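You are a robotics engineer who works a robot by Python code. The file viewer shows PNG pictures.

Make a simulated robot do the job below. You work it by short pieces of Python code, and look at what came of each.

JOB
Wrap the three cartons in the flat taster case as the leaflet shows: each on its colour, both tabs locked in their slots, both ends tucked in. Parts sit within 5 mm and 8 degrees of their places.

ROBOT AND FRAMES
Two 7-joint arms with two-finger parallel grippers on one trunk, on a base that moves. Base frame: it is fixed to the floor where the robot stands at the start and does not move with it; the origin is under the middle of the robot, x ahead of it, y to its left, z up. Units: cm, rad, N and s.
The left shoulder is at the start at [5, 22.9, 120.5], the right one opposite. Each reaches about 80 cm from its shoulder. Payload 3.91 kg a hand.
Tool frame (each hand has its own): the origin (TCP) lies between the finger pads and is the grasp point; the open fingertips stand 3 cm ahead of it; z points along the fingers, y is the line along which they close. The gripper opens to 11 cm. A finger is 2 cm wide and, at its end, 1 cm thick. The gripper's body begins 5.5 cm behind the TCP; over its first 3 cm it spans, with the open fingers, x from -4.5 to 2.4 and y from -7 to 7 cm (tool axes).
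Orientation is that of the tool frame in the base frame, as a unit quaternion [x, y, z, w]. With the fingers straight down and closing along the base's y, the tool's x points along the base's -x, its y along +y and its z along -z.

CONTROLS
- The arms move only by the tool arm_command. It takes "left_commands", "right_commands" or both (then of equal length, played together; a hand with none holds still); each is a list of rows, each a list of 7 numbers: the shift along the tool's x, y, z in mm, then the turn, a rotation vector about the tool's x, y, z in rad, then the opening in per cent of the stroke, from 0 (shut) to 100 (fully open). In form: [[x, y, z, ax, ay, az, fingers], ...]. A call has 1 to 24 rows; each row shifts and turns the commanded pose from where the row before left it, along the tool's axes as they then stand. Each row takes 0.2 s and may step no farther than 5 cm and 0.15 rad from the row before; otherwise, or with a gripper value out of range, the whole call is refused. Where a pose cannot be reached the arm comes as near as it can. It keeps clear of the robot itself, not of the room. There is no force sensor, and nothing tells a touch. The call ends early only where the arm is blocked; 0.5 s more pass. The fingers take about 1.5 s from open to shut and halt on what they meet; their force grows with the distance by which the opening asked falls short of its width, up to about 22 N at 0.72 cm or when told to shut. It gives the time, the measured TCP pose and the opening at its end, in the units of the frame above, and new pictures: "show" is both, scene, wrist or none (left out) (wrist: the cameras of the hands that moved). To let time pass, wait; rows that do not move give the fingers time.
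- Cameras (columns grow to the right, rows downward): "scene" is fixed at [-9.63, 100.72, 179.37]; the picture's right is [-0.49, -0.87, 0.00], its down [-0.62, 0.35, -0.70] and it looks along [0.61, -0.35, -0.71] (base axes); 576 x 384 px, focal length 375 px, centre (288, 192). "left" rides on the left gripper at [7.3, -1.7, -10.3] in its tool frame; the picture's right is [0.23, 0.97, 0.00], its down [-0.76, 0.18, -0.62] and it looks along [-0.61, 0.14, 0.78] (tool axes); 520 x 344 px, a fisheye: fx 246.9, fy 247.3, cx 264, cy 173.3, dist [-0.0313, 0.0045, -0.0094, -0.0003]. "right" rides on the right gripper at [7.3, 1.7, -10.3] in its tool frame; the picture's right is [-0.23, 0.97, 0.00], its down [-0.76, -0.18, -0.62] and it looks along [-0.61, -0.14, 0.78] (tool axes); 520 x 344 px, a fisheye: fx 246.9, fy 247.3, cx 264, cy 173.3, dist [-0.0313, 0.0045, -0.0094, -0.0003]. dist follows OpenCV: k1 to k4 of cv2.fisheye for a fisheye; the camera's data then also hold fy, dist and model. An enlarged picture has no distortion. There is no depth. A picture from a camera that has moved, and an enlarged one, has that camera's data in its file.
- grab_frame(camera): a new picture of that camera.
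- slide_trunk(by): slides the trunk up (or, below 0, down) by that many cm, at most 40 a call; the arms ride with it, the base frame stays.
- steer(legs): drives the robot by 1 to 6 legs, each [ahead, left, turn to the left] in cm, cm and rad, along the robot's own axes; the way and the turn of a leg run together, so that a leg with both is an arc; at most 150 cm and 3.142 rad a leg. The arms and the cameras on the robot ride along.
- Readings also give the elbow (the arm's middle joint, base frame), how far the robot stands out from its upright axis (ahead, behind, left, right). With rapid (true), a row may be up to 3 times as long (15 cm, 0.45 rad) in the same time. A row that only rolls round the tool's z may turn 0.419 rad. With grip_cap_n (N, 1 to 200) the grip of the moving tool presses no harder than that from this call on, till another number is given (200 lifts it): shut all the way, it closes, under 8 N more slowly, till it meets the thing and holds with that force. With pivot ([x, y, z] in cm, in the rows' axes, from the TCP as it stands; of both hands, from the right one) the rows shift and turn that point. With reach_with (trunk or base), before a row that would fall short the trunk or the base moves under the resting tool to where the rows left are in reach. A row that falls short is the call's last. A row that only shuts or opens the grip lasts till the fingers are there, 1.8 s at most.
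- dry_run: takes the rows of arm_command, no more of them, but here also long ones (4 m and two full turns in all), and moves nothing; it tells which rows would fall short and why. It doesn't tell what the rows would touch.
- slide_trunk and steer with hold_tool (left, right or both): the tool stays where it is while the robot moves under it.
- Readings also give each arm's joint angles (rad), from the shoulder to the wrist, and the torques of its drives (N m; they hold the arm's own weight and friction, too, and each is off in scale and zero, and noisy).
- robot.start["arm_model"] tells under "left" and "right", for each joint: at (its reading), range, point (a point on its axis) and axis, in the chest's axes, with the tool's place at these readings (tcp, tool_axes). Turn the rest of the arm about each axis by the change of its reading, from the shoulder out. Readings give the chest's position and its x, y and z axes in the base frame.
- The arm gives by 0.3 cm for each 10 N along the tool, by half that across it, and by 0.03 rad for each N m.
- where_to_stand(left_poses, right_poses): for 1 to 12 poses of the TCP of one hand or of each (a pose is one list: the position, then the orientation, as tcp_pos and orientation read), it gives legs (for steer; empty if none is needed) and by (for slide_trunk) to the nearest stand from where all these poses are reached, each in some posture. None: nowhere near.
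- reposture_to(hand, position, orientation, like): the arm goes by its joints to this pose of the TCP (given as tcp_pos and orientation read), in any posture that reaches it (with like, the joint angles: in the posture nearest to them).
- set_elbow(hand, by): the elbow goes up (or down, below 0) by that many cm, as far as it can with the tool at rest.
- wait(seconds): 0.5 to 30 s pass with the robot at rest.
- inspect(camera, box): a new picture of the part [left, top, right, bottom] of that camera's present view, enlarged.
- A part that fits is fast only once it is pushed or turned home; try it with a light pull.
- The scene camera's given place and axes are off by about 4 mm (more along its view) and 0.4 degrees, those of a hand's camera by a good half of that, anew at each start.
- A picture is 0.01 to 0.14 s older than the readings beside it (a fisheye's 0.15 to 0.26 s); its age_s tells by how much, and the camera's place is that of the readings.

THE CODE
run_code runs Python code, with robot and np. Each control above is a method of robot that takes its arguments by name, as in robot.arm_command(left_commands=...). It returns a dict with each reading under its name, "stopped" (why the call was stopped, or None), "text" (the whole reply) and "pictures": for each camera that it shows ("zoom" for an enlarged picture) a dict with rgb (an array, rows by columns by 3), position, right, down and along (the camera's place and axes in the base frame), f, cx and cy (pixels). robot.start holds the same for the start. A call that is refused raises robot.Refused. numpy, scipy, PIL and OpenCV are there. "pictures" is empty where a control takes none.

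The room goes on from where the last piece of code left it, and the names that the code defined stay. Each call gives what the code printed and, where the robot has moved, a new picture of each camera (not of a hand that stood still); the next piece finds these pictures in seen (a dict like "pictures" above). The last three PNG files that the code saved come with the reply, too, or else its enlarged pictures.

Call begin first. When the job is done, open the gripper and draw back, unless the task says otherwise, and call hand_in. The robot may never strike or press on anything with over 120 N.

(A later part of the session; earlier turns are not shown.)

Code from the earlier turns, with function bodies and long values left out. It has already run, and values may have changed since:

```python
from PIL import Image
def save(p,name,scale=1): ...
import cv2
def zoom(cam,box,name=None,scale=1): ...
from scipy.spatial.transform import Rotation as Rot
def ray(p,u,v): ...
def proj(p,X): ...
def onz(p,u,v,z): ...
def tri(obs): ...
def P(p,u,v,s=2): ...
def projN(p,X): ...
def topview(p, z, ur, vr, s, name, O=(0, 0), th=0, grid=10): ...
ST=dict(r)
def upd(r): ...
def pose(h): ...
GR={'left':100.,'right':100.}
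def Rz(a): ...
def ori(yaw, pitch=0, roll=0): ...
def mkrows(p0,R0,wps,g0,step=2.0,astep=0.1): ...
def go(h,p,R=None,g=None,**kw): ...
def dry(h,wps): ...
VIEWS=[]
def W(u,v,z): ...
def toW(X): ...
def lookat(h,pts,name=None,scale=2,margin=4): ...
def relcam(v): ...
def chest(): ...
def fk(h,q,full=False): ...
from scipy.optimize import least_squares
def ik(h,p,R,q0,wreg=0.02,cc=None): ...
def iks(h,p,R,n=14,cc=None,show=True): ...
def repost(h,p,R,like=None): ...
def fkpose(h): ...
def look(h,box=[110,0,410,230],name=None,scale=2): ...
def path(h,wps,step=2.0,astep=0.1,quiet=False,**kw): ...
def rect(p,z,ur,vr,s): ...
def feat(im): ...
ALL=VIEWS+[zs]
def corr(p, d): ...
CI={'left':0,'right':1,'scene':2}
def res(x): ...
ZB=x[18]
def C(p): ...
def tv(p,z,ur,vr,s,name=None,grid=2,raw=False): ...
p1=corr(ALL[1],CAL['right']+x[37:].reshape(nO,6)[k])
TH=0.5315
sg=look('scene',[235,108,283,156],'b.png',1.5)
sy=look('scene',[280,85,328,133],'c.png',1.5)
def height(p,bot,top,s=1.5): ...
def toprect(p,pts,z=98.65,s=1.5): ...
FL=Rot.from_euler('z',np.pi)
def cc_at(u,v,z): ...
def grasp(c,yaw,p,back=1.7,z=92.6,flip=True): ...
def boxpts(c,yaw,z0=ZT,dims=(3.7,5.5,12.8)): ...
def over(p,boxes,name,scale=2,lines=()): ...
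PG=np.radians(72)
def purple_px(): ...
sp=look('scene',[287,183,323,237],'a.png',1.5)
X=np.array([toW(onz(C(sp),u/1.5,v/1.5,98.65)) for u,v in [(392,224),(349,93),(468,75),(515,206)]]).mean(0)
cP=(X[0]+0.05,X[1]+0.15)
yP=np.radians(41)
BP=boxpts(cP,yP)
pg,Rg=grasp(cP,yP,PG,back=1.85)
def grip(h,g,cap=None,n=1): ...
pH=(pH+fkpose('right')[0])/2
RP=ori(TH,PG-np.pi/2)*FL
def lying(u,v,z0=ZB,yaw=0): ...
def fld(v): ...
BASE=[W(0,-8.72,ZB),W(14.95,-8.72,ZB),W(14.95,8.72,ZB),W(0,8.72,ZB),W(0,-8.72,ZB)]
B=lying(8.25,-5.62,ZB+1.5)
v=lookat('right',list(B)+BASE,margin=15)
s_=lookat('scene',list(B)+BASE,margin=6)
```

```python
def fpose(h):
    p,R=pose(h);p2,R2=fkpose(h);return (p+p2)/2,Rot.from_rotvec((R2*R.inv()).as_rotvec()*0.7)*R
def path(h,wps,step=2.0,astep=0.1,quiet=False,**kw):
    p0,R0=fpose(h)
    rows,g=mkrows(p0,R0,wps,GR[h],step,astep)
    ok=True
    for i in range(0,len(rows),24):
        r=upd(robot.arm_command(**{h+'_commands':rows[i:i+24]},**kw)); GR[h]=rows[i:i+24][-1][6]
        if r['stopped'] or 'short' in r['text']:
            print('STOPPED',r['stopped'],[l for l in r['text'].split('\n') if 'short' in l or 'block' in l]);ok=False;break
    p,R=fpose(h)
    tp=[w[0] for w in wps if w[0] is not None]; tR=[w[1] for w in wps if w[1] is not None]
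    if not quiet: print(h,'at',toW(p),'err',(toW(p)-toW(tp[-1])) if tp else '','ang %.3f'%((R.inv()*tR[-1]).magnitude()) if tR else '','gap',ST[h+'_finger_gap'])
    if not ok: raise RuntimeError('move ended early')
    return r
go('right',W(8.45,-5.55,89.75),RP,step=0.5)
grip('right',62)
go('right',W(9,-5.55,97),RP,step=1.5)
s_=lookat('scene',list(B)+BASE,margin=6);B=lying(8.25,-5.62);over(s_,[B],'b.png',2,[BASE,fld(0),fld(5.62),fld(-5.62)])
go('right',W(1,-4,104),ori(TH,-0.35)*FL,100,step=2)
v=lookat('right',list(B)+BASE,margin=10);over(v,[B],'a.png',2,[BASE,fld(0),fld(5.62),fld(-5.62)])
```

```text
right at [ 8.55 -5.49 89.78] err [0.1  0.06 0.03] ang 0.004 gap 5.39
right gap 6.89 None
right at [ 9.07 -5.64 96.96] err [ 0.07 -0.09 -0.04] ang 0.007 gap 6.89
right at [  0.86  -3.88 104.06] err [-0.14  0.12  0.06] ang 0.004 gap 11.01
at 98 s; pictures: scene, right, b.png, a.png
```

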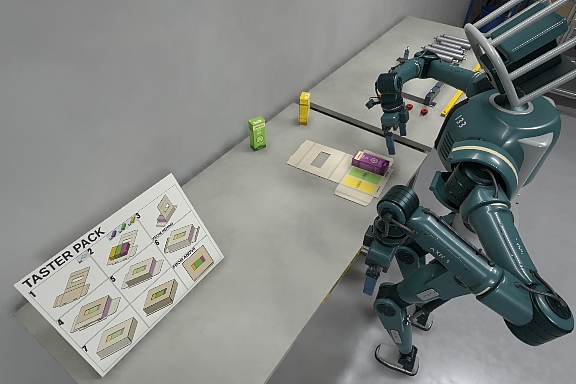

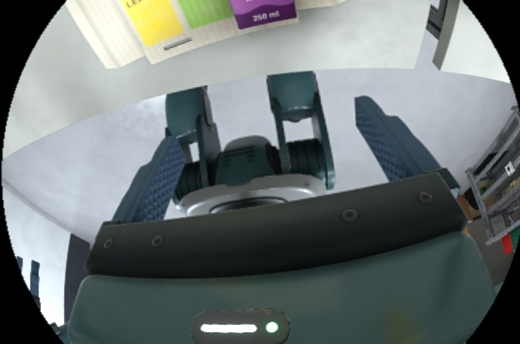

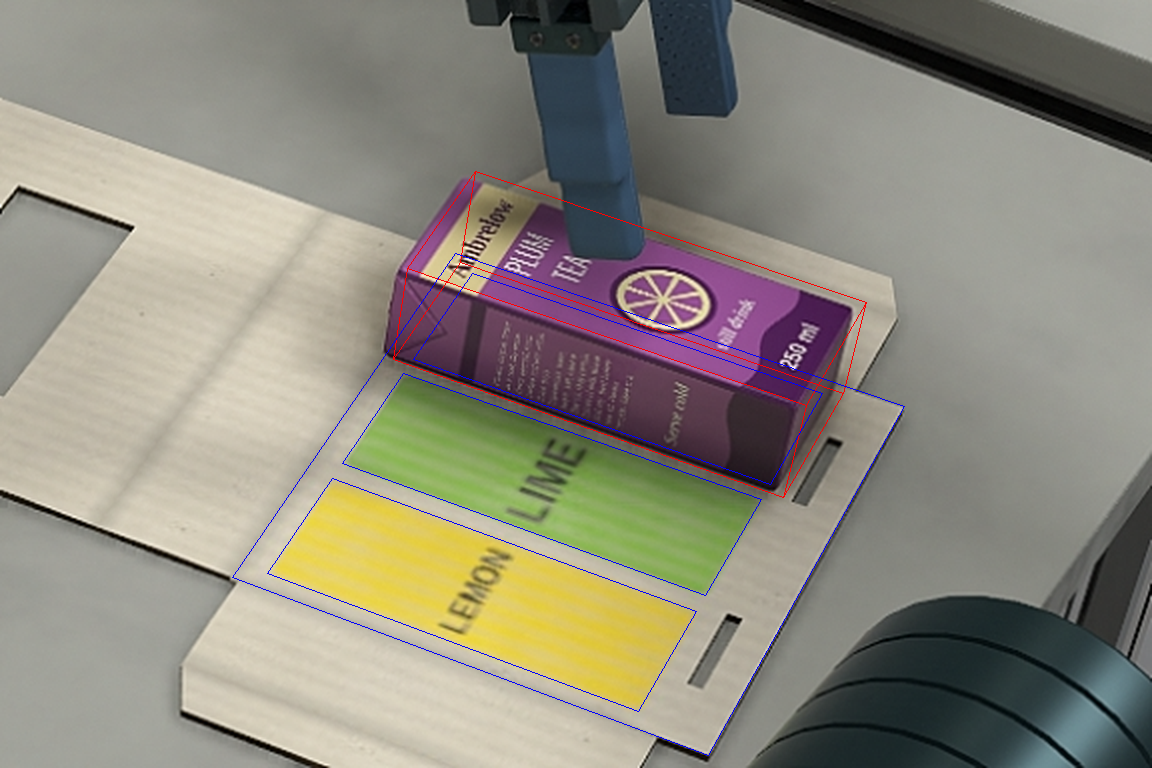

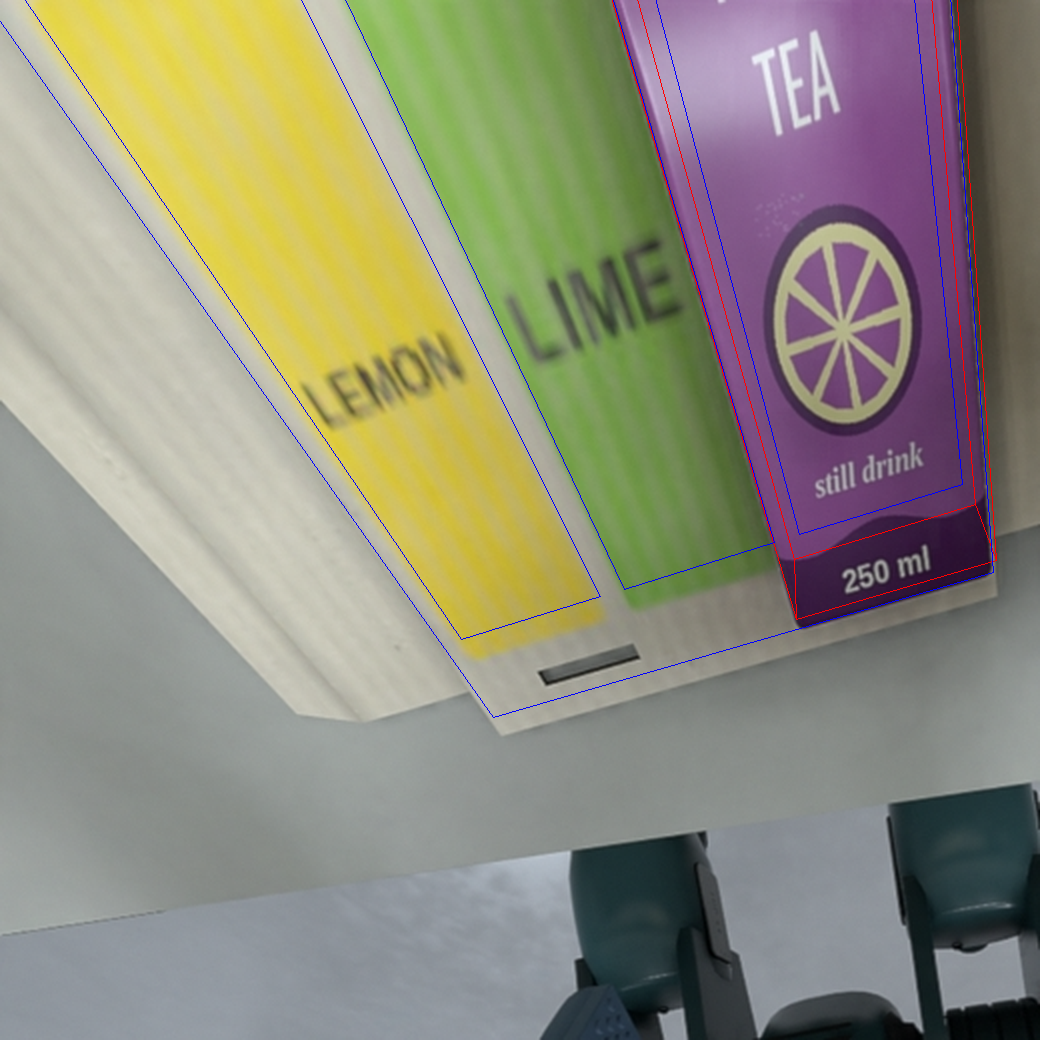

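```python
NEW=[]
for (u,v,z,yaw,pit,rol) in [(14,4,104,0,-0.05,0),(10,2,104,0,0.25,0),(16,0,106,0.5,0,0),(9,8,101,0,0.3,-0.3),(12,-2,103,-0.6,0.1,0)]:
    go('right',W(u,v,z),ori(TH+yaw,pit,rol)*FL,step=3)
    upd(robot.wait(seconds=0.5))
    vv=lookat('right',BASE+[W(8,13,ZB)],margin=10);NEW.append(vv)
ims=[np.asarray(v['rgb']) for v in NEW+NEW[:1]]
Image.fromarray(np.vstack([np.hstack(ims[:3]),np.hstack(ims[3:6])]).astype('uint8')).resize((1170,780)).save('a.png')
```

```text
right at [ 14.09   3.83 103.66] err [ 0.09 -0.17 -0.34] ang 0.008 gap 11.01
right at [ 10.02   1.97 104.16] err [ 0.02 -0.03  0.16] ang 0.003 gap 11.01
right at [ 15.9    0.21 106.11] err [-0.1   0.21  0.11] ang 0.009 gap 11.01
right at [  9.08   7.94 101.01] err [ 0.08 -0.06  0.01] ang 0.011 gap 11.01
right at [ 12.    -2.01 102.93] err [-0.   -0.01 -0.07] ang 0.003 gap 11.01
at 108 s; pictures: scene, right, a.png
```

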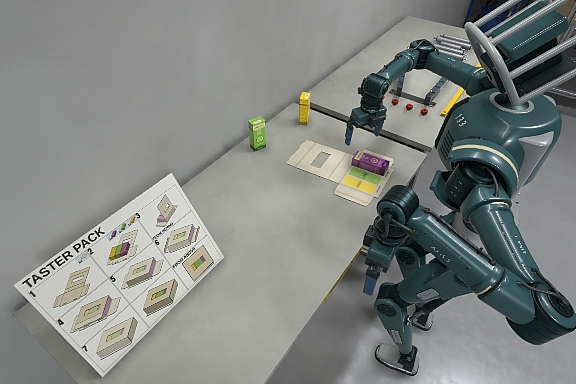

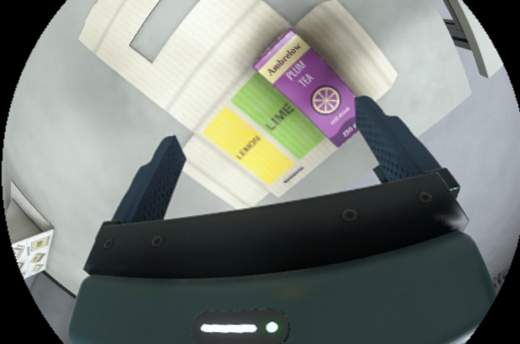

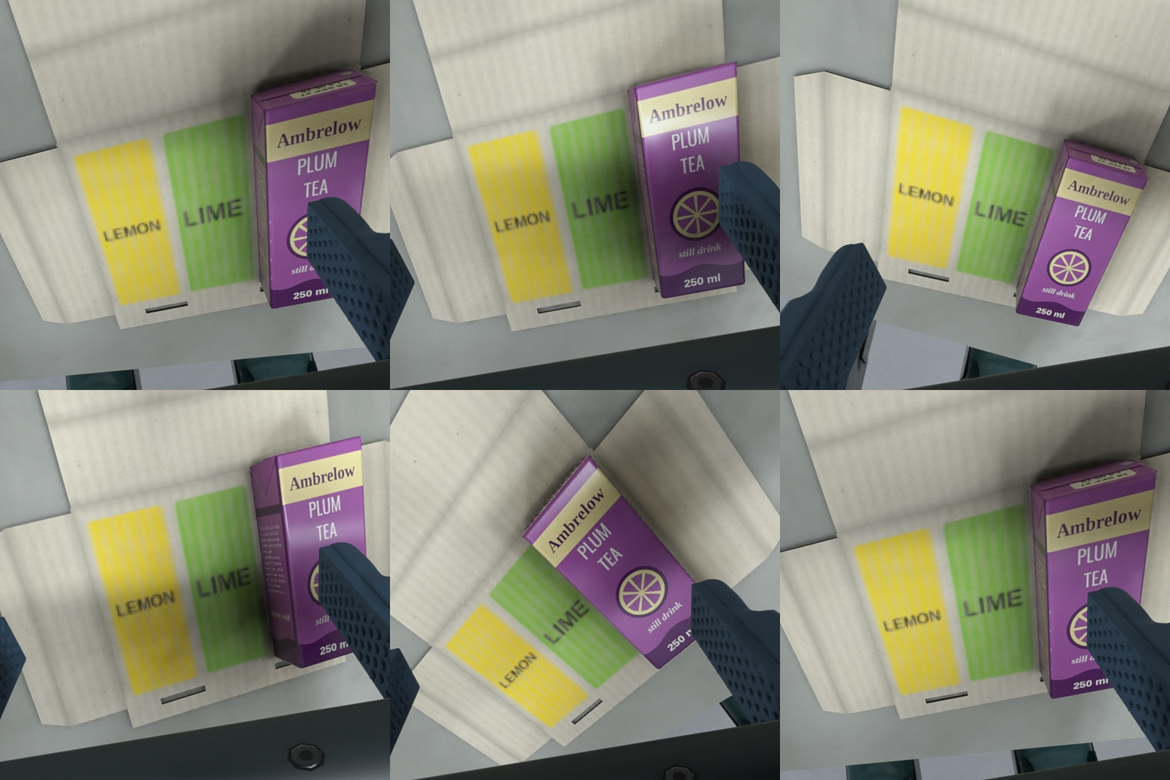

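```python
go('right',W(6,-28,114),ori(TH)*FL,step=3)
go('left',W(8,22,112),ori(TH),step=3);print(ST['left_joint angles'])
path('left',[(W(9,18,111),ori(TH-1.55)),(W(12,10,108),ori(TH-3.14))],step=3,astep=0.14);print(ST['left_joint angles'])
for (u,v,z,yaw,pit,rol) in [(14,4,104,0,-0.05,0),(10,2,104,0,0.25,0),(15,0,106,0.5,0,0),(9,8,101,0,0.3,-0.3),(12,2,103,-0.5,0.1,0)]:
    go('left',W(u,v,z),ori(TH+yaw,pit,rol)*FL,step=3)
    upd(robot.wait(seconds=0.5))
    vv=lookat('left',BASE+[W(8,13,ZB)],margin=10);NEW.append(vv)
ims=[np.asarray(v['rgb']) for v in NEW[5:]+NEW[:1]]
Image.fromarray(np.vstack([np.hstack(ims[:3]),np.hstack(ims[3:6])]).astype('uint8')).resize((1170,780)).save('a.png')
```

```text
right at [  5.98 -28.2  113.86] err [-0.02 -0.2  -0.14] ang 0.007 gap 11.01
left at [  8.22  21.69 111.83] err [ 0.22 -0.31 -0.17] ang 0.004 gap 10.99
[1.682, 0.803, -1.333, 2.089, 1.805, -1.806, 1.321]
left at [ 11.98  10.29 108.13] err [-0.02  0.29  0.13] ang 0.010 gap 10.99
[1.595, 0.41, -1.398, 1.833, 1.634, -1.744, -1.721]
left at [ 13.95   3.93 104.09] err [-0.05 -0.07  0.09] ang 0.009 gap 10.99
left at [  9.88   1.91 103.98] err [-0.12 -0.09 -0.02] ang 0.007 gap 10.99
left at [ 15.09  -0.1  105.79] err [ 0.09 -0.1  -0.21] ang 0.006 gap 10.99
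left at [  9.02   7.95 100.9 ] err [ 0.02 -0.05 -0.1 ] ang 0.001 gap 10.99
left at [ 11.96   1.98 103.22] err [-0.04 -0.02  0.22] ang 0.004 gap 10.99
at 129 s; pictures: scene, right, left, a.png
```

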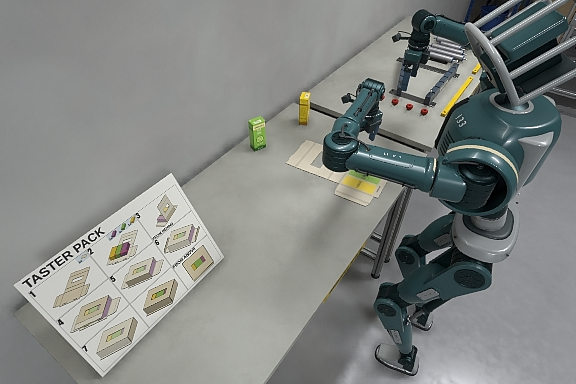

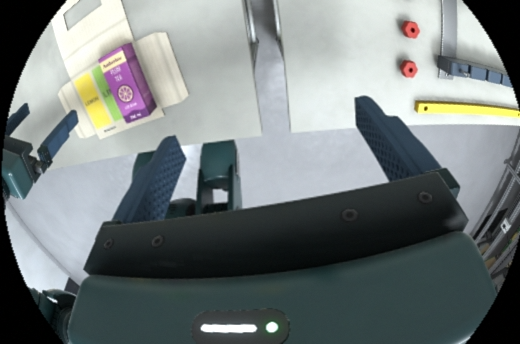

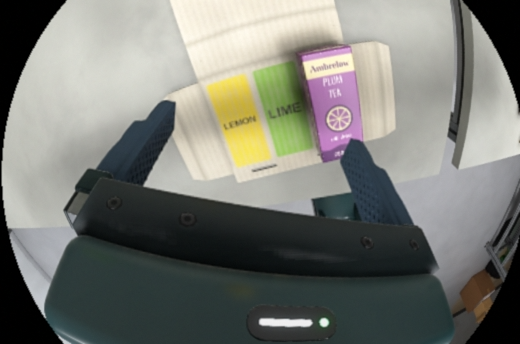

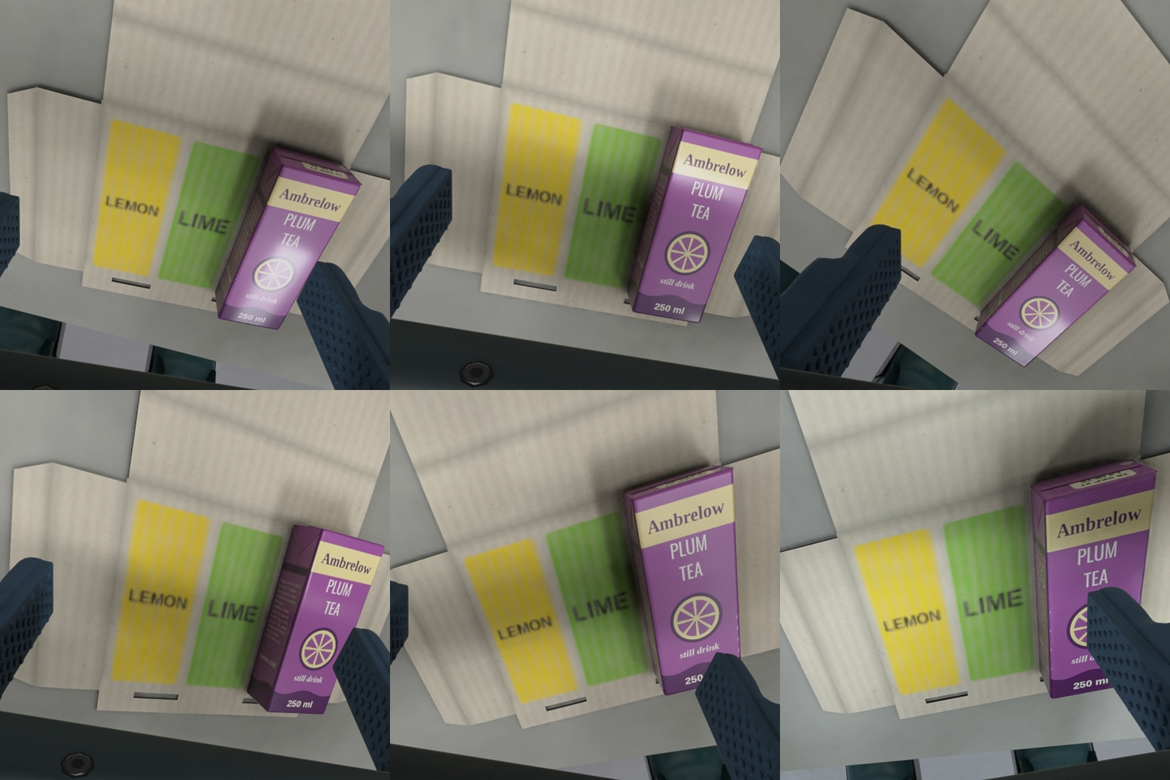

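```python
ur=(-3,18);vr=(-12,12);s=16
Fr,Mr=feat(rect(p1,ZB,ur,vr,s))
def match(p,gp,vmin=None,z=None):
    pc=C(p);F,M=feat(rect(pc,ZB,ur,vr,s));Hm=np.eye(3,dtype='float32')
    if vmin is not None: M[:,int((vr[1]-vmin)*s):]=0
    A=np.eye(2,3,dtype='float32')
    cc,A=cv2.findTransformECC(Fr,F,A,cv2.MOTION_EUCLIDEAN,(3,100,1e-6),M,21);Hm[:2]=A
    cc,Hm=cv2.findTransformECC(Fr,F,Hm,cv2.MOTION_HOMOGRAPHY,(3,200,1e-7),M,5)
    pts=[]
    for u,v in gp:
        x=Hm@[(vr[1]-v)*s-0.5,(ur[1]-u)*s-0.5,1];x=x[:2]/x[2]
        pts.append((ur[1]-(x[1]+0.5)/s,vr[1]-(x[0]+0.5)/s))
    pts=np.array(pts);return cc,pts,projN(pc,np.array([W(u,v,ZB) for u,v in pts]))
OB2=[]
gA=np.array([(u,v) for u in(3,8,13) for v in(-7,0,7)],float);gB=np.array([(u,v) for u in(3,8,13) for v in(0.5,4,7.5)],float)
for p in ALL+NEW:
    new=any(p is n for n in NEW);g=gB if new else gA
    cc,pts,px=match(p,g,-0.8 if new else None)
    print(p['cam'],'%.3f'%cc,(pts-g).mean(0),(pts-g).std(0),end=' | ' if not new else '\n')
    if cc>0.95: OB2.append((p,g,px))
MOUNT={}
for h in('left','right'):
    L=[(v['tool'][1].inv()*Rot.from_matrix(np.stack([v['right'],v['down'],v['along']],1)),relcam(v)) for v in VIEWS if v['cam']==h]
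    MOUNT[h]=(Rot.concatenate([a for a,b in L]).mean(),np.mean([b for a,b in L],0));print('\n',h,MOUNT[h][1],MOUNT[h][0].as_matrix().T,np.std([b for a,b in L],0))
    L2=[(v['fk'][1].inv().apply(v['position']-v['fk'][0]),(v['fk'][1].inv()*Rot.from_matrix(np.stack([v['right'],v['down'],v['along']],1))*MOUNT[h][0].inv()).as_rotvec()) for v in VIEWS if v['cam']==h and 'fk' in v]
    print('fk',np.mean([a for a,b in L2],0),np.std([a for a,b in L2],0),np.std([b for a,b in L2],0)*1000,np.std([(a*MOUNT[h][0].inv()).as_rotvec() for a,b in L],0)*1000)
```

```text
right 0.983 [-0.02 -0.12] [0. 0.] | right 1.000 [-0.02 -0.13] [0.02 0.02] | right 0.999 [-0.3  -0.23] [0.09 0.15] | right 0.985 [0.01 0.08] [0.01 0.02] | right 0.994 [-0.11  0.3 ] [0.07 0.05] | right 0.983 [-0.06  0.03] [0.05 0.05] | right 0.996 [0.3 0.2] [0.05 0.08] | left 0.981 [-0.18  0.1 ] [0.02 0.03] | left 0.980 [ 0.12 -0.03] [0.01 0.01] | left 0.980 [-0.03  0.03] [0.02 0.03] | left 0.983 [-0.09  0.17] [0.03 0.02] | left 0.981 [-0.01  0.09] [0.02 0.03] | left 0.980 [-0.09 -0.08] [0.02 0.03] | left 0.983 [ 0.06 -0.09] [0.02 0.01] | left 0.980 [ 0.08 -0.41] [0.03 0.05] | left 0.984 [ 0.29 -0.13] [0.01 0.01] | left 0.987 [-0.19  0.13] [0.01 0.02] | left 0.981 [-0.11  0.17] [0.17 0.15] | left 0.983 [ 0.06 -0.02] [0.01 0.01] | left 0.988 [0.05 0.18] [0.04 0.04] | scene 0.983 [0.   0.01] [0.01 0.03] | right 0.983 [-0.2  -0.12] [0.01 0.01]
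right 0.969 [-0.29 -0.16] [0.02 0.02]
right 0.973 [-0.34 -0.17] [0.02 0.01]
right 0.966 [-0.3  -0.22] [0.03 0.03]
right 0.988 [-0.28 -0.04] [0.01 0.01]
left 0.978 [-0.39 -0.24] [0.03 0.03]
left 0.965 [-0.27 -0.28] [0.01 0.02]
left 0.986 [-0.19 -0.19] [0.02 0.01]
left 0.969 [-0.41 -0.3 ] [0.02 0.02]
left 0.979 [-0.43 -0.29] [0.01 0.01]

 left [  7.29  -1.73 -10.26] [[ 0.23  0.97  0.  ]
 [-0.76  0.18 -0.62]
 [-0.61  0.14  0.78]] [0.07 0.09 0.07]
fk [  7.22  -1.67 -10.26] [0.08 0.09 0.09] [1.46 1.2  1.44] [1.61 1.5  1.39]

 right [  7.27   1.68 -10.22] [[-0.23  0.97 -0.  ]
 [-0.76 -0.18 -0.62]
 [-0.61 -0.14  0.78]] [0.1  0.11 0.07]
fk [  7.3    1.69 -10.27] [0.1  0.07 0.07] [1.1  1.36 1.23] [1.24 1.3  1.25]
at 129 s; pictures: none, as the robot has not moved
```

```python
def fuse(p):
    if p['cam']=='scene' or 'tool' not in p or p.get('fused'): return p
    Rm,tm=MOUNT[p['cam']];q=dict(p)
    Rc=Rot.from_matrix(np.stack([p['right'],p['down'],p['along']],1))
    Rs=[Rc]+[p[k][1]*Rm for k in('tool','fk') if k in p]
    Rf=Rot.concatenate(Rs).mean();Rt=Rf*Rm.inv()
    ps=[np.array(p['position'])]+[p[k][0]+Rt.apply(tm) for k in('tool','fk') if k in p]
    q['position']=np.mean(ps,0);q['right'],q['down'],q['along']=Rf.as_matrix().T;q['fused']=True;return q
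OB3=[(fuse(p),g,px,any(p is n for n in NEW)) for p,g,px in OB2]
def res2(x):
    cams=x[:18].reshape(3,6);z=x[18];du,dv,da,sc=x[19:23];per=x[23:].reshape(-1,6);out=[]
    for k,(p,g,px,new) in enumerate(OB3):
        gg=(g-[8,0])*(1+sc);X=np.array([W(8+du+a*np.cos(da)-b*np.sin(da),dv+a*np.sin(da)+b*np.cos(da),z) for a,b in gg])
        q=corr(p,cams[CI[p['cam']]]+(per[k] if p['cam']!='scene' else 0))
        d=np.linalg.norm(X-p['position'],axis=1).mean()
        out.append(((projN(q,X)-px)*d/p['f']/0.04).ravel())
        out.append(per[k]/np.array([.05]*3+[.001]*3)/WT[k])
    out.append((cams/np.array([[.2]*3+[.004]*3]*2+[[.4,.4,.8]+[.007]*3])).ravel())
    return np.concatenate(out)
WT=np.array([1. if o[3] else 1.5 for o in OB3])
x=np.r_[np.zeros(18),ZB,0,0,0,0,np.zeros(6*len(OB3))]
for it in range(3):
    sol=least_squares(res2,x,x_scale='jac');x=sol.x
    e=np.sqrt(((x[23:].reshape(-1,6)/np.array([.05]*3+[.001]*3))**2).mean(1));WT=np.maximum(1,e*1.5)
cov=np.linalg.inv(sol.jac.T@sol.jac);sd=np.sqrt(np.diag(cov))
np.set_printoptions(precision=4);print(x[:18].reshape(3,6),'\n',sd[:18].reshape(3,6),x[18:23],sd[18:23]);np.set_printoptions(precision=2);print(e)
```

```text
[[ 0.0131  0.1371  0.0559 -0.0008  0.0037  0.0011]
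 [ 0.0386  0.3029  0.3541 -0.0011 -0.0007 -0.0017]
 [ 0.0233 -0.2528 -0.1966  0.0113  0.0036 -0.0017]] 
 [[0.0546 0.0671 0.0892 0.0016 0.0017 0.0018]
 [0.063  0.0778 0.0883 0.002  0.0019 0.0019]
 [0.3122 0.3069 0.435  0.0023 0.0023 0.0028]] [86.3782 -0.1457 -0.0776  0.0007 -0.0085] [0.076  0.0173 0.018  0.002  0.0022]
[ 0.13  1.3   7.09  0.64  5.8   3.96  2.91  1.03  0.37  0.44  2.49  0.43  0.63  0.49  3.44  2.35  0.89 14.2   0.91  2.02  0.    0.38  0.08  0.2
  0.22  0.41  0.98  0.13  0.4   0.46  0.43]
at 129 s; pictures: none, as the robot has not moved
```

```python
CAL={k:x[:18].reshape(3,6)[i].copy() for k,i in CI.items()};ZB=x[18];ZT=ZB-0.3
O=W(-0.078,-0.083,0)[:2];TH+=0.0007
def C(p): return corr(fuse(p),CAL[p['cam']])
def fld(v): return [W(2.38,v-2.4,ZB),W(13.98,v-2.4,ZB),W(13.98,v+2.4,ZB),W(2.38,v+2.4,ZB),W(2.38,v-2.4,ZB)]
BASE=[W(0,-8.65,ZB),W(14.82,-8.65,ZB),W(14.82,8.65,ZB),W(0,8.65,ZB),W(0,-8.65,ZB)]
FLD=[BASE,fld(0),fld(5.57),fld(-5.57)]
def lying(u,v,z0=ZB,yaw=0): return boxpts((u,v),yaw,z0,(12.7,5.45,3.65))
def hcat(ims,name):
    H=max(i.height for i in ims);I=Image.new('RGB',(sum(i.width for i in ims),H));x=0
    for i in ims: I.paste(i,(x,0));x+=i.width
    I.save(name)
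hcat([tv(NEW[i],ZB+3.6,(0,17),(-10,-1),40,grid=1) for i in(1,2,6)],'a.png')
hcat([tv(NEW[i],ZB,(-1,17),(-4,10),36,grid=1) for i in(3,8)],'b.png')
```

```text
at 129 s; pictures: a.png, b.png
```

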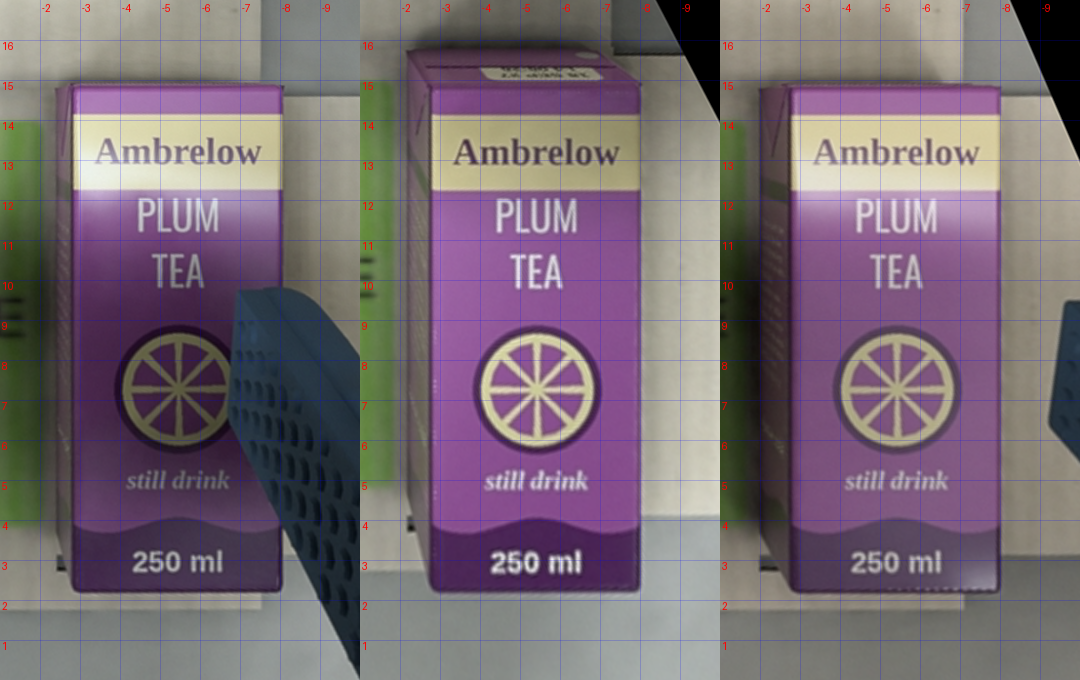

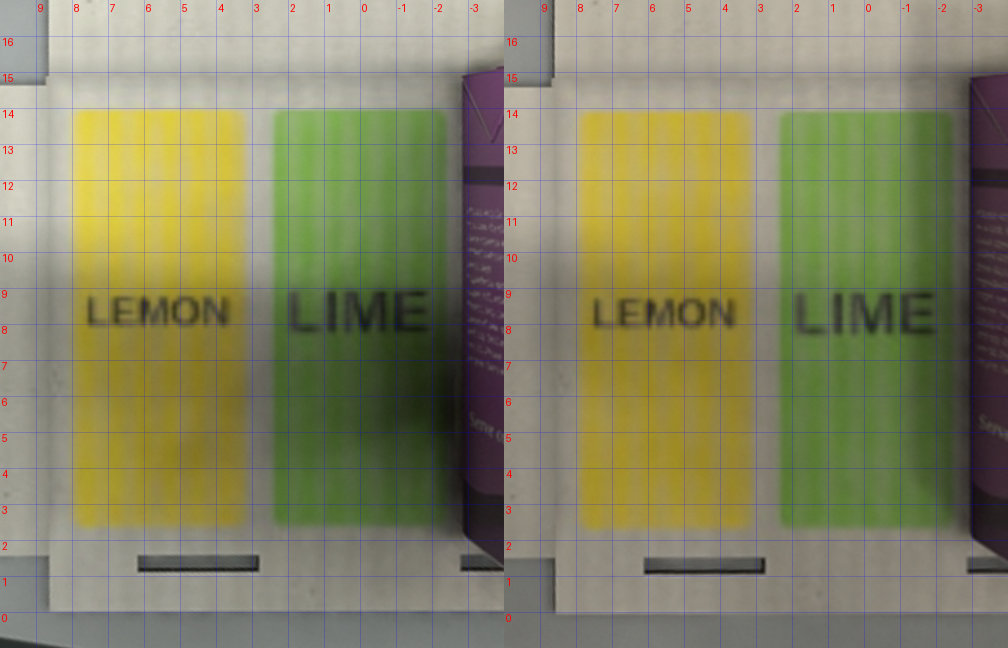

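```python
RV=ori(TH)*FL
go('left',W(8.55,-5.42,96),RV,68,step=2)
go('left',W(8.55,-5.42,90.1),RV,step=1)
grip('left',0,14,3)
p,R=fpose('left');print(toW(p))
def rel(h,d,n=None,g=None,step=0.5,rv=None,**kw):
    # shift in work axes, from the commanded pose
    p,R=fpose(h);dw=W(d[0],d[1],d[2])-W(0,0,0);n=n or max(1,int(np.ceil(np.linalg.norm(dw)/step)))
    g=GR[h] if g is None else g;t=R.inv().apply(dw)*10/n
    r=upd(robot.arm_command(**{h+'_commands':[[*map(float,t),0,0,0,g]]*n},**kw));GR[h]=g
    p2=fpose(h)[0];print(h,'rel',toW(p2)-toW(p),'at',toW(p2),'gap',ST[h+'_finger_gap'],r['stopped'] or '',[l for l in r['text'].split('\n') if 'short' in l] or '');return r
rel('left',(0,0,0.5));rel('left',(-0.37,-0.15,0));rel('left',(0,0,-0.52),step=0.25)
grip('left',64)
go('left',W(9,-4,98),RV,step=1.5)
go('left',W(10,2,104),ori(TH,0.25)*FL,100,step=2);upd(robot.wait(seconds=0.5))
v=lookat('left',BASE,margin=10)
hcat([tv(v,ZB+3.6,(0,17),(-10,-1),40,grid=1),tv(v,ZB,(0,17),(-4,10),40,grid=1)],'a.png')
```

```text
left at [ 8.53 -5.38 96.19] err [-0.02  0.04  0.19] ang 0.005 gap 7.54
left at [ 8.6  -5.47 89.98] err [ 0.05 -0.05 -0.12] ang 0.006 gap 7.54
left gap 5.39 None
[ 8.56 -5.47 90.16]
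left rel [ 0.04 -0.03  0.26] at [ 8.61 -5.49 90.42] gap 5.39  
left rel [-0.37 -0.18  0.05] at [ 8.24 -5.67 90.47] gap 5.39  
left rel [-0.08  0.1  -0.34] at [ 8.17 -5.57 90.12] gap 5.39  
left gap 7.1 None
left at [ 8.99 -4.03 97.91] err [-0.01 -0.03 -0.09] ang 0.006 gap 7.1
left at [  9.74   2.   103.82] err [-0.26 -0.   -0.18] ang 0.005 gap 10.98
at 140 s; pictures: scene, left, a.png
```

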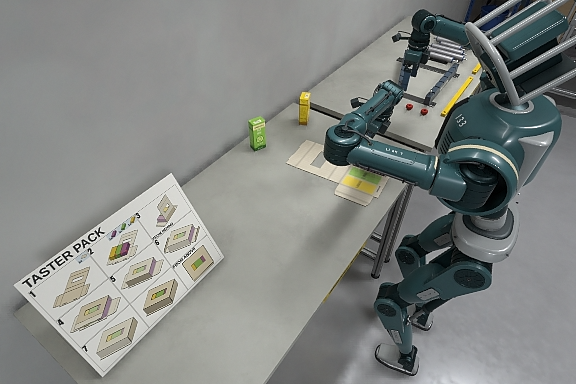

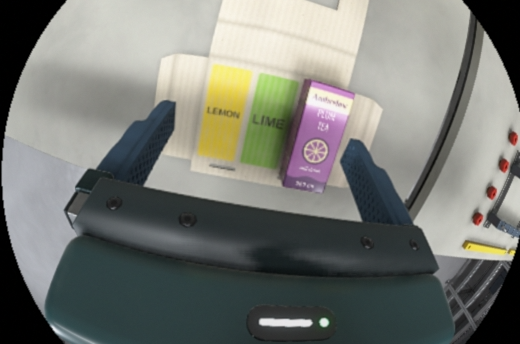

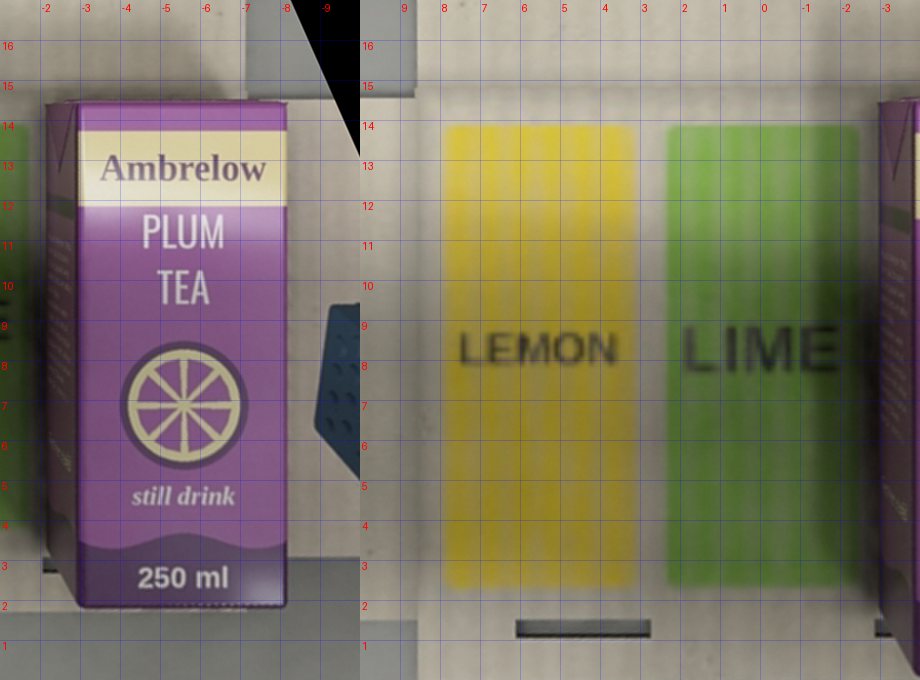

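```python
go('left',W(14,14,116),RV,step=3)
r=upd(robot.slide_trunk(by=-10));print(r['stopped'],toW(chest()[0]),r['stands out'])
ZTOP=ZT+12.7
def toprect(p,pts,z=None,s=1.5):
    X=np.array([toW(onz(C(p),u/s,v/s,z or ZTOP)) for u,v in pts])[:,:2]
    w=(X[1]-X[0]+X[2]-X[3])/2;d=(X[3]-X[0]+X[2]-X[1])/2
    print(X.mean(0),'w',np.linalg.norm(w).round(2),np.degrees(np.arctan2(w[1],w[0])).round(1),'d',np.linalg.norm(d).round(2),np.degrees(np.arctan2(d[1],d[0])).round(1));return X.mean(0)
cG=toprect(sg,[(355,203),(503,148),(449,98),(302,151)]);yG=np.radians(-26.7)
cY=toprect(sy,[(380,165),(410,84),(510,95),(479,175)]);yY=np.radians(17.5)
def stand(c,y): return boxpts(c,y,ZT,(3.6,5.3,12.7))
ZG=ZT+6.35+0.4
pg,Rg=grasp(cG,yG,PG,back=1.85,z=ZG)
dry('left',[(W(32,14,104),Rg),(pg-Rg.apply([0,0,8]),Rg),(pg,Rg),(pg+[0,0,3],Rg)])
```

```text
left at [ 13.84  13.9  116.05] err [-0.16 -0.1   0.05] ang 0.004 gap 10.98
None [-28.4    5.64 110.65] [52.3, 29.5, 41.8, 59.2]
[51.74  5.17] w 5.39 -116.3 d 3.37 -26.8
[ 44.22 -19.84] w 5.43 -73.2 d 3.46 -161.4
every row is in reach
at 144 s; pictures: scene, right, left
```

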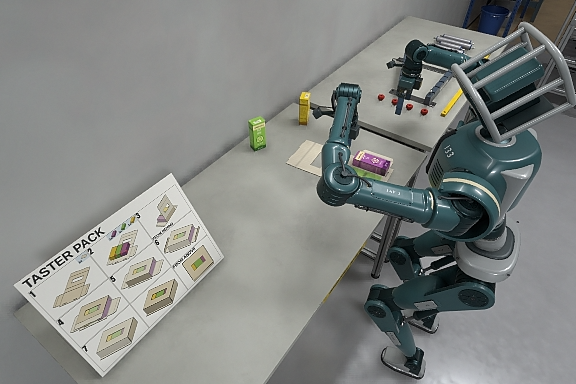

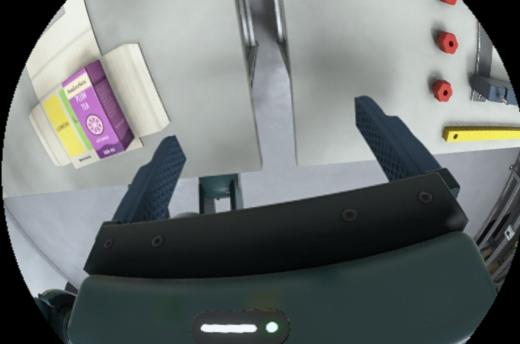

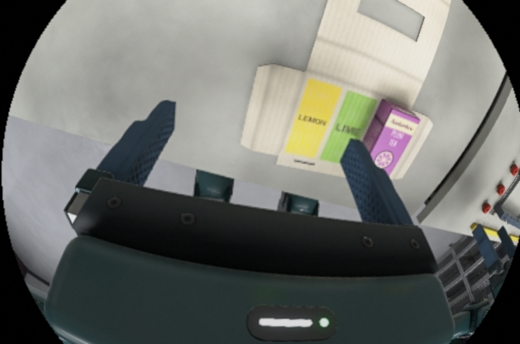

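```python
go('left',W(32,14,104),Rg,step=2.5);print(ST['left_joint angles'],toW(ST['left_elbow']))
go('left',pg-Rg.apply([0,0,7]),Rg,step=1.5);print(ST['left_joint angles'],toW(ST['left_elbow']))
upd(robot.wait(seconds=1.5))
BP=stand(cG,yG)
v=lookat('left',BP,margin=25);over(v,[BP],'a.png',1.5)
s_=lookat('scene',BP,margin=10);over(s_,[BP],'b.png',1.5)
```

```text
left at [ 31.94  13.89 103.9 ] err [-0.06 -0.11 -0.1 ] ang 0.004 gap 10.98
[1.443, 0.738, -1.442, 1.855, 0.489, -0.733, -2.056] [  0.58  47.99 107.95]
left at [44.1   9.05 94.96] err [-0.04  0.06 -0.03] ang 0.004 gap 10.98
[1.346, 0.34, -1.508, 1.14, 0.417, -0.393, -2.103] [  5.61  36.9  104.34]
at 151 s; pictures: scene, left, a.png, b.png
```

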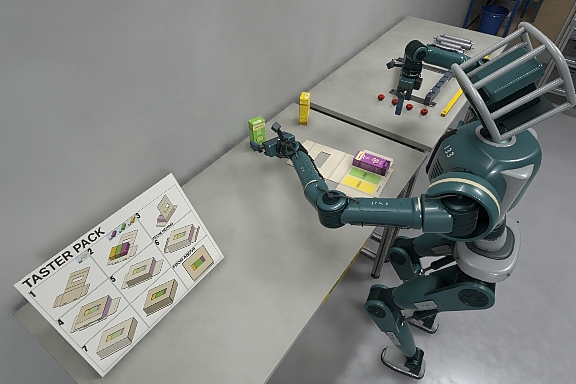

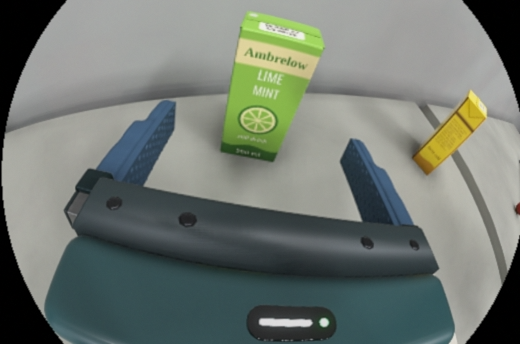

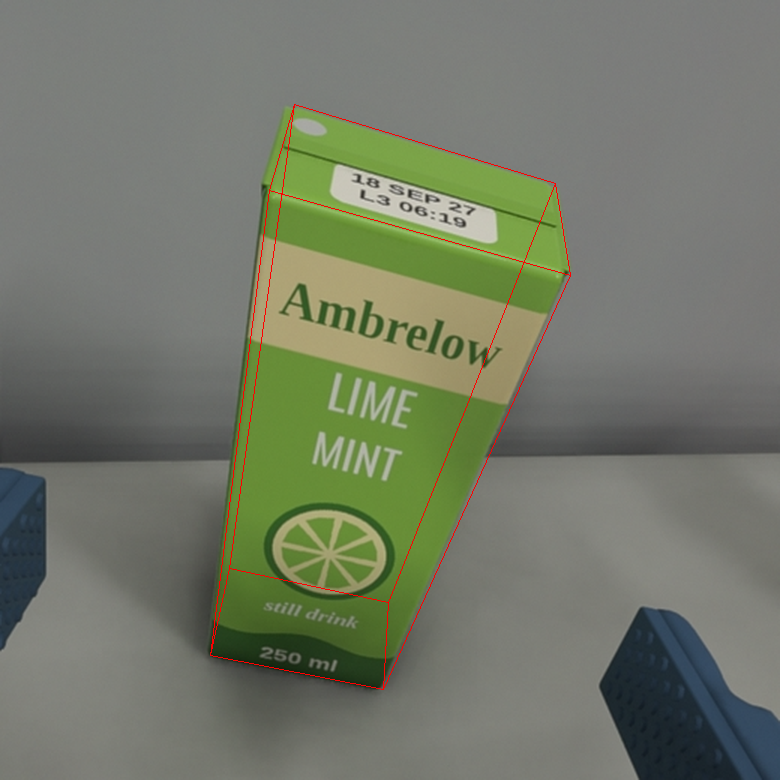

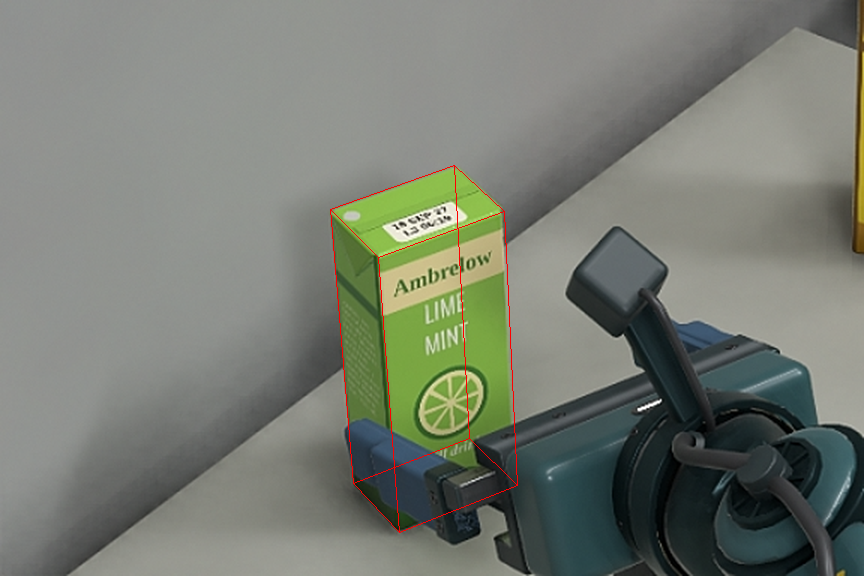

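```python
go('left',pg,Rg,step=1.2)
grip('left',0,16,3)
pH=toW(fpose('left')[0]);dz=pH[2]-(ZT+6.35);bk=(cG-pH[:2])@[np.cos(yG),np.sin(yG)];print(dz,bk)
path('left',[(pg+[0,0,2],Rg),(pg-Rg.apply([0,0,8])+[0,0,5],Rg)],step=1.2)
path('left',[(W(28,10,104),ori(TH-0.2,0.7)*FL),(W(8.18+dz,2.4,98),RP),(W(8.18+dz,2.4,ZB+1.8+bk+1),RP)],step=2,astep=0.08)
upd(robot.wait(seconds=0.5));print(ST['left_joint angles'],toW(ST['left_elbow']))
B=lying(8.18,2.4,ZB+1)
v=lookat('left',list(B)+BASE,margin=15);over(v,[B],'a.png',2,FLD)
s_=lookat('scene',list(B)+BASE,margin=6);over(s_,[B],'b.png',2,FLD)
```

```text
left at [50.12  5.91 92.87] err [ 0.03 -0.09  0.04] ang 0.003 gap 10.98
left gap 5.36 None
0.4406958572875368 1.8187369121299612
left at [ 43.38   9.28 100.31] err [ 0.09 -0.14  0.01] ang 0.006 gap 5.36
left at [ 8.47  2.49 91.05] err [-0.15  0.09  0.06] ang 0.007 gap 5.36
[1.564, 0.162, -1.613, 1.574, 1.868, -1.583, -1.738] [  7.66  31.52 110.55]
at 164 s; pictures: scene, left, a.png, b.png
```

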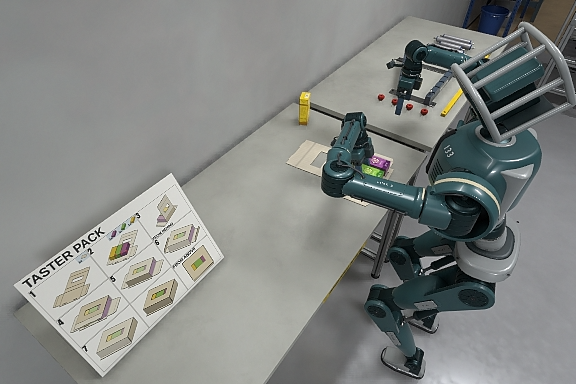

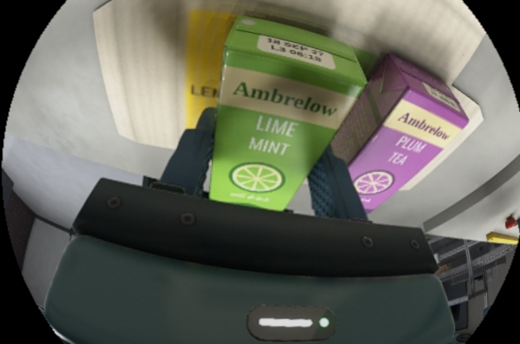

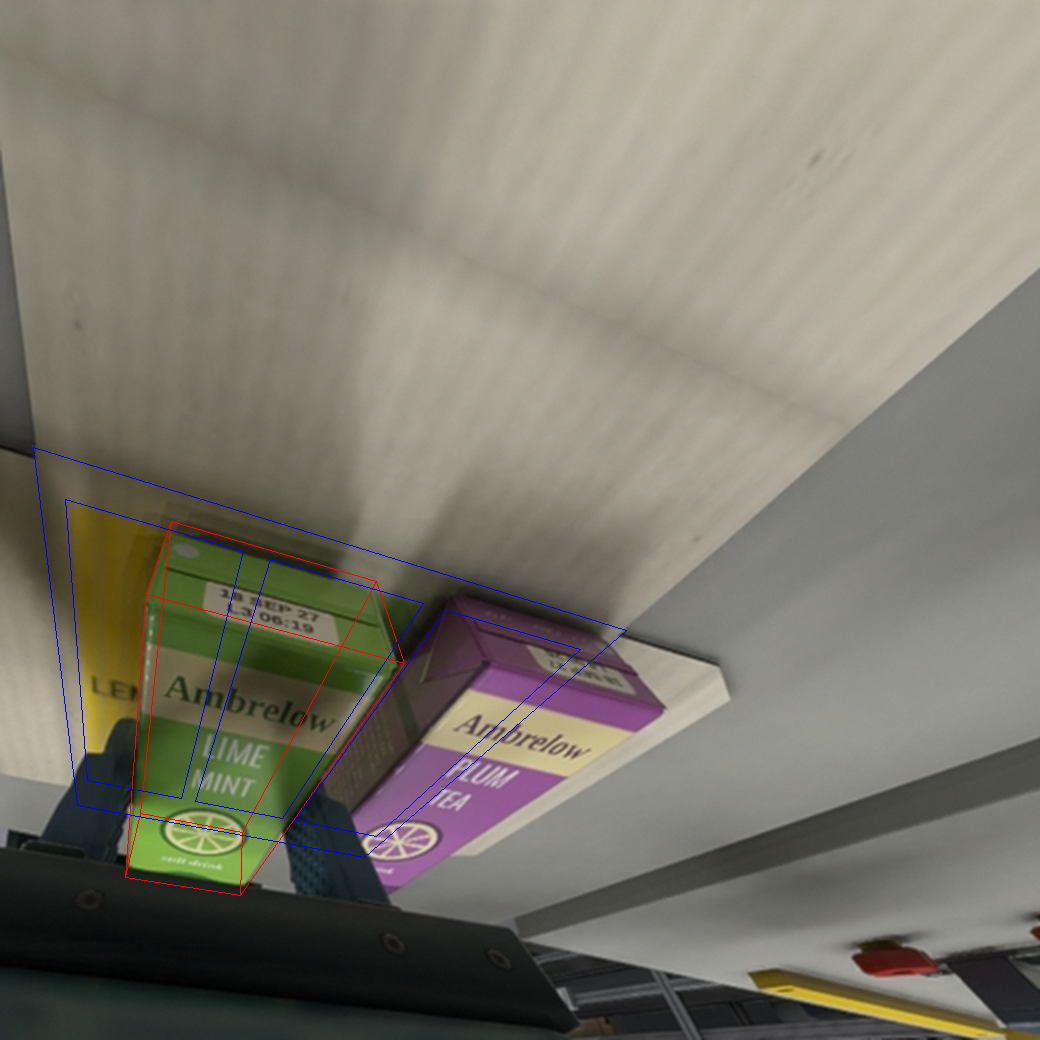

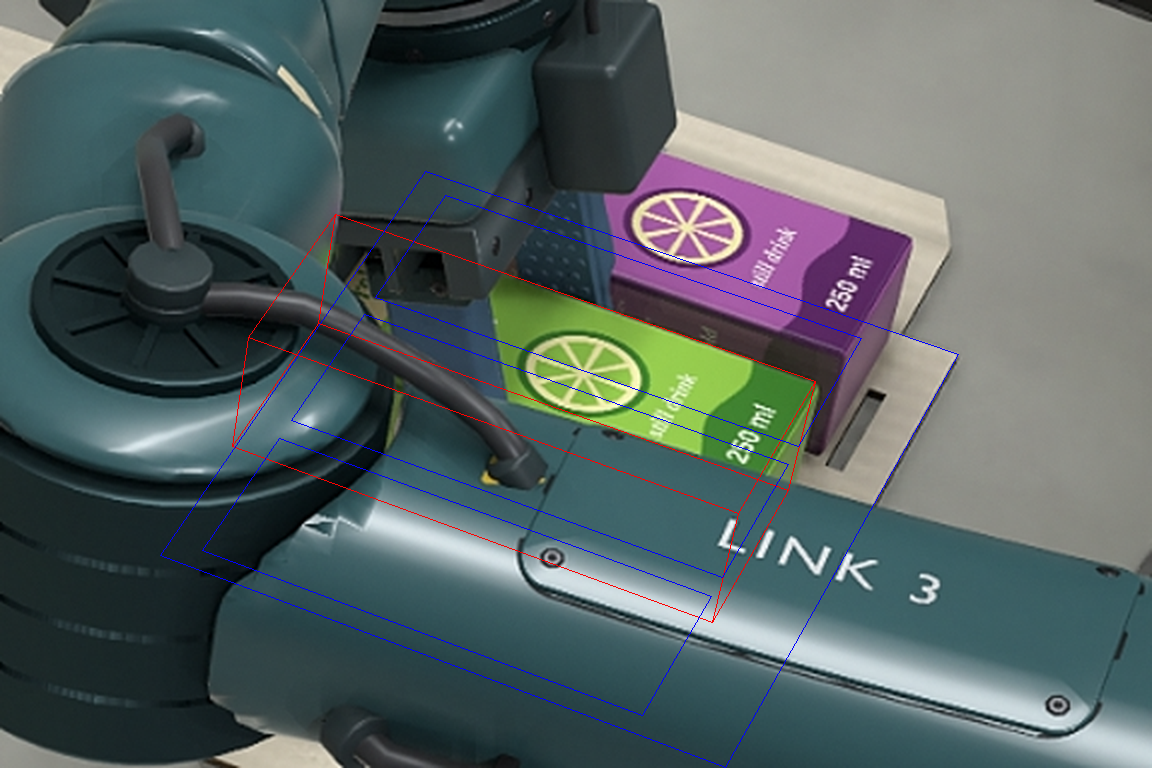

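```python
rel('left',(0.12,0,-1.05),step=0.35)
grip('left',55)
rel('left',(0.3,0,7),step=1.5)
go('left',W(10,2,104),ori(TH,0.25)*FL,100,step=2);upd(robot.wait(seconds=0.5))
v=lookat('left',BASE,margin=10)
hcat([tv(v,ZB+3.6,(0,17),(-10,7),36,grid=1),tv(v,ZB,(0,17),(-1,10),36,grid=1)],'a.png')
```

```text
left rel [ 0.11  0.06 -1.05] at [ 8.6   2.55 90.02] gap 5.36  
left gap 6.07 None
left rel [0.35 0.12 6.95] at [ 8.99  2.65 97.02] gap 6.07  
left at [ 10.17   2.   103.88] err [ 0.17 -0.   -0.12] ang 0.008 gap 10.98
at 170 s; pictures: scene, left, a.png
```

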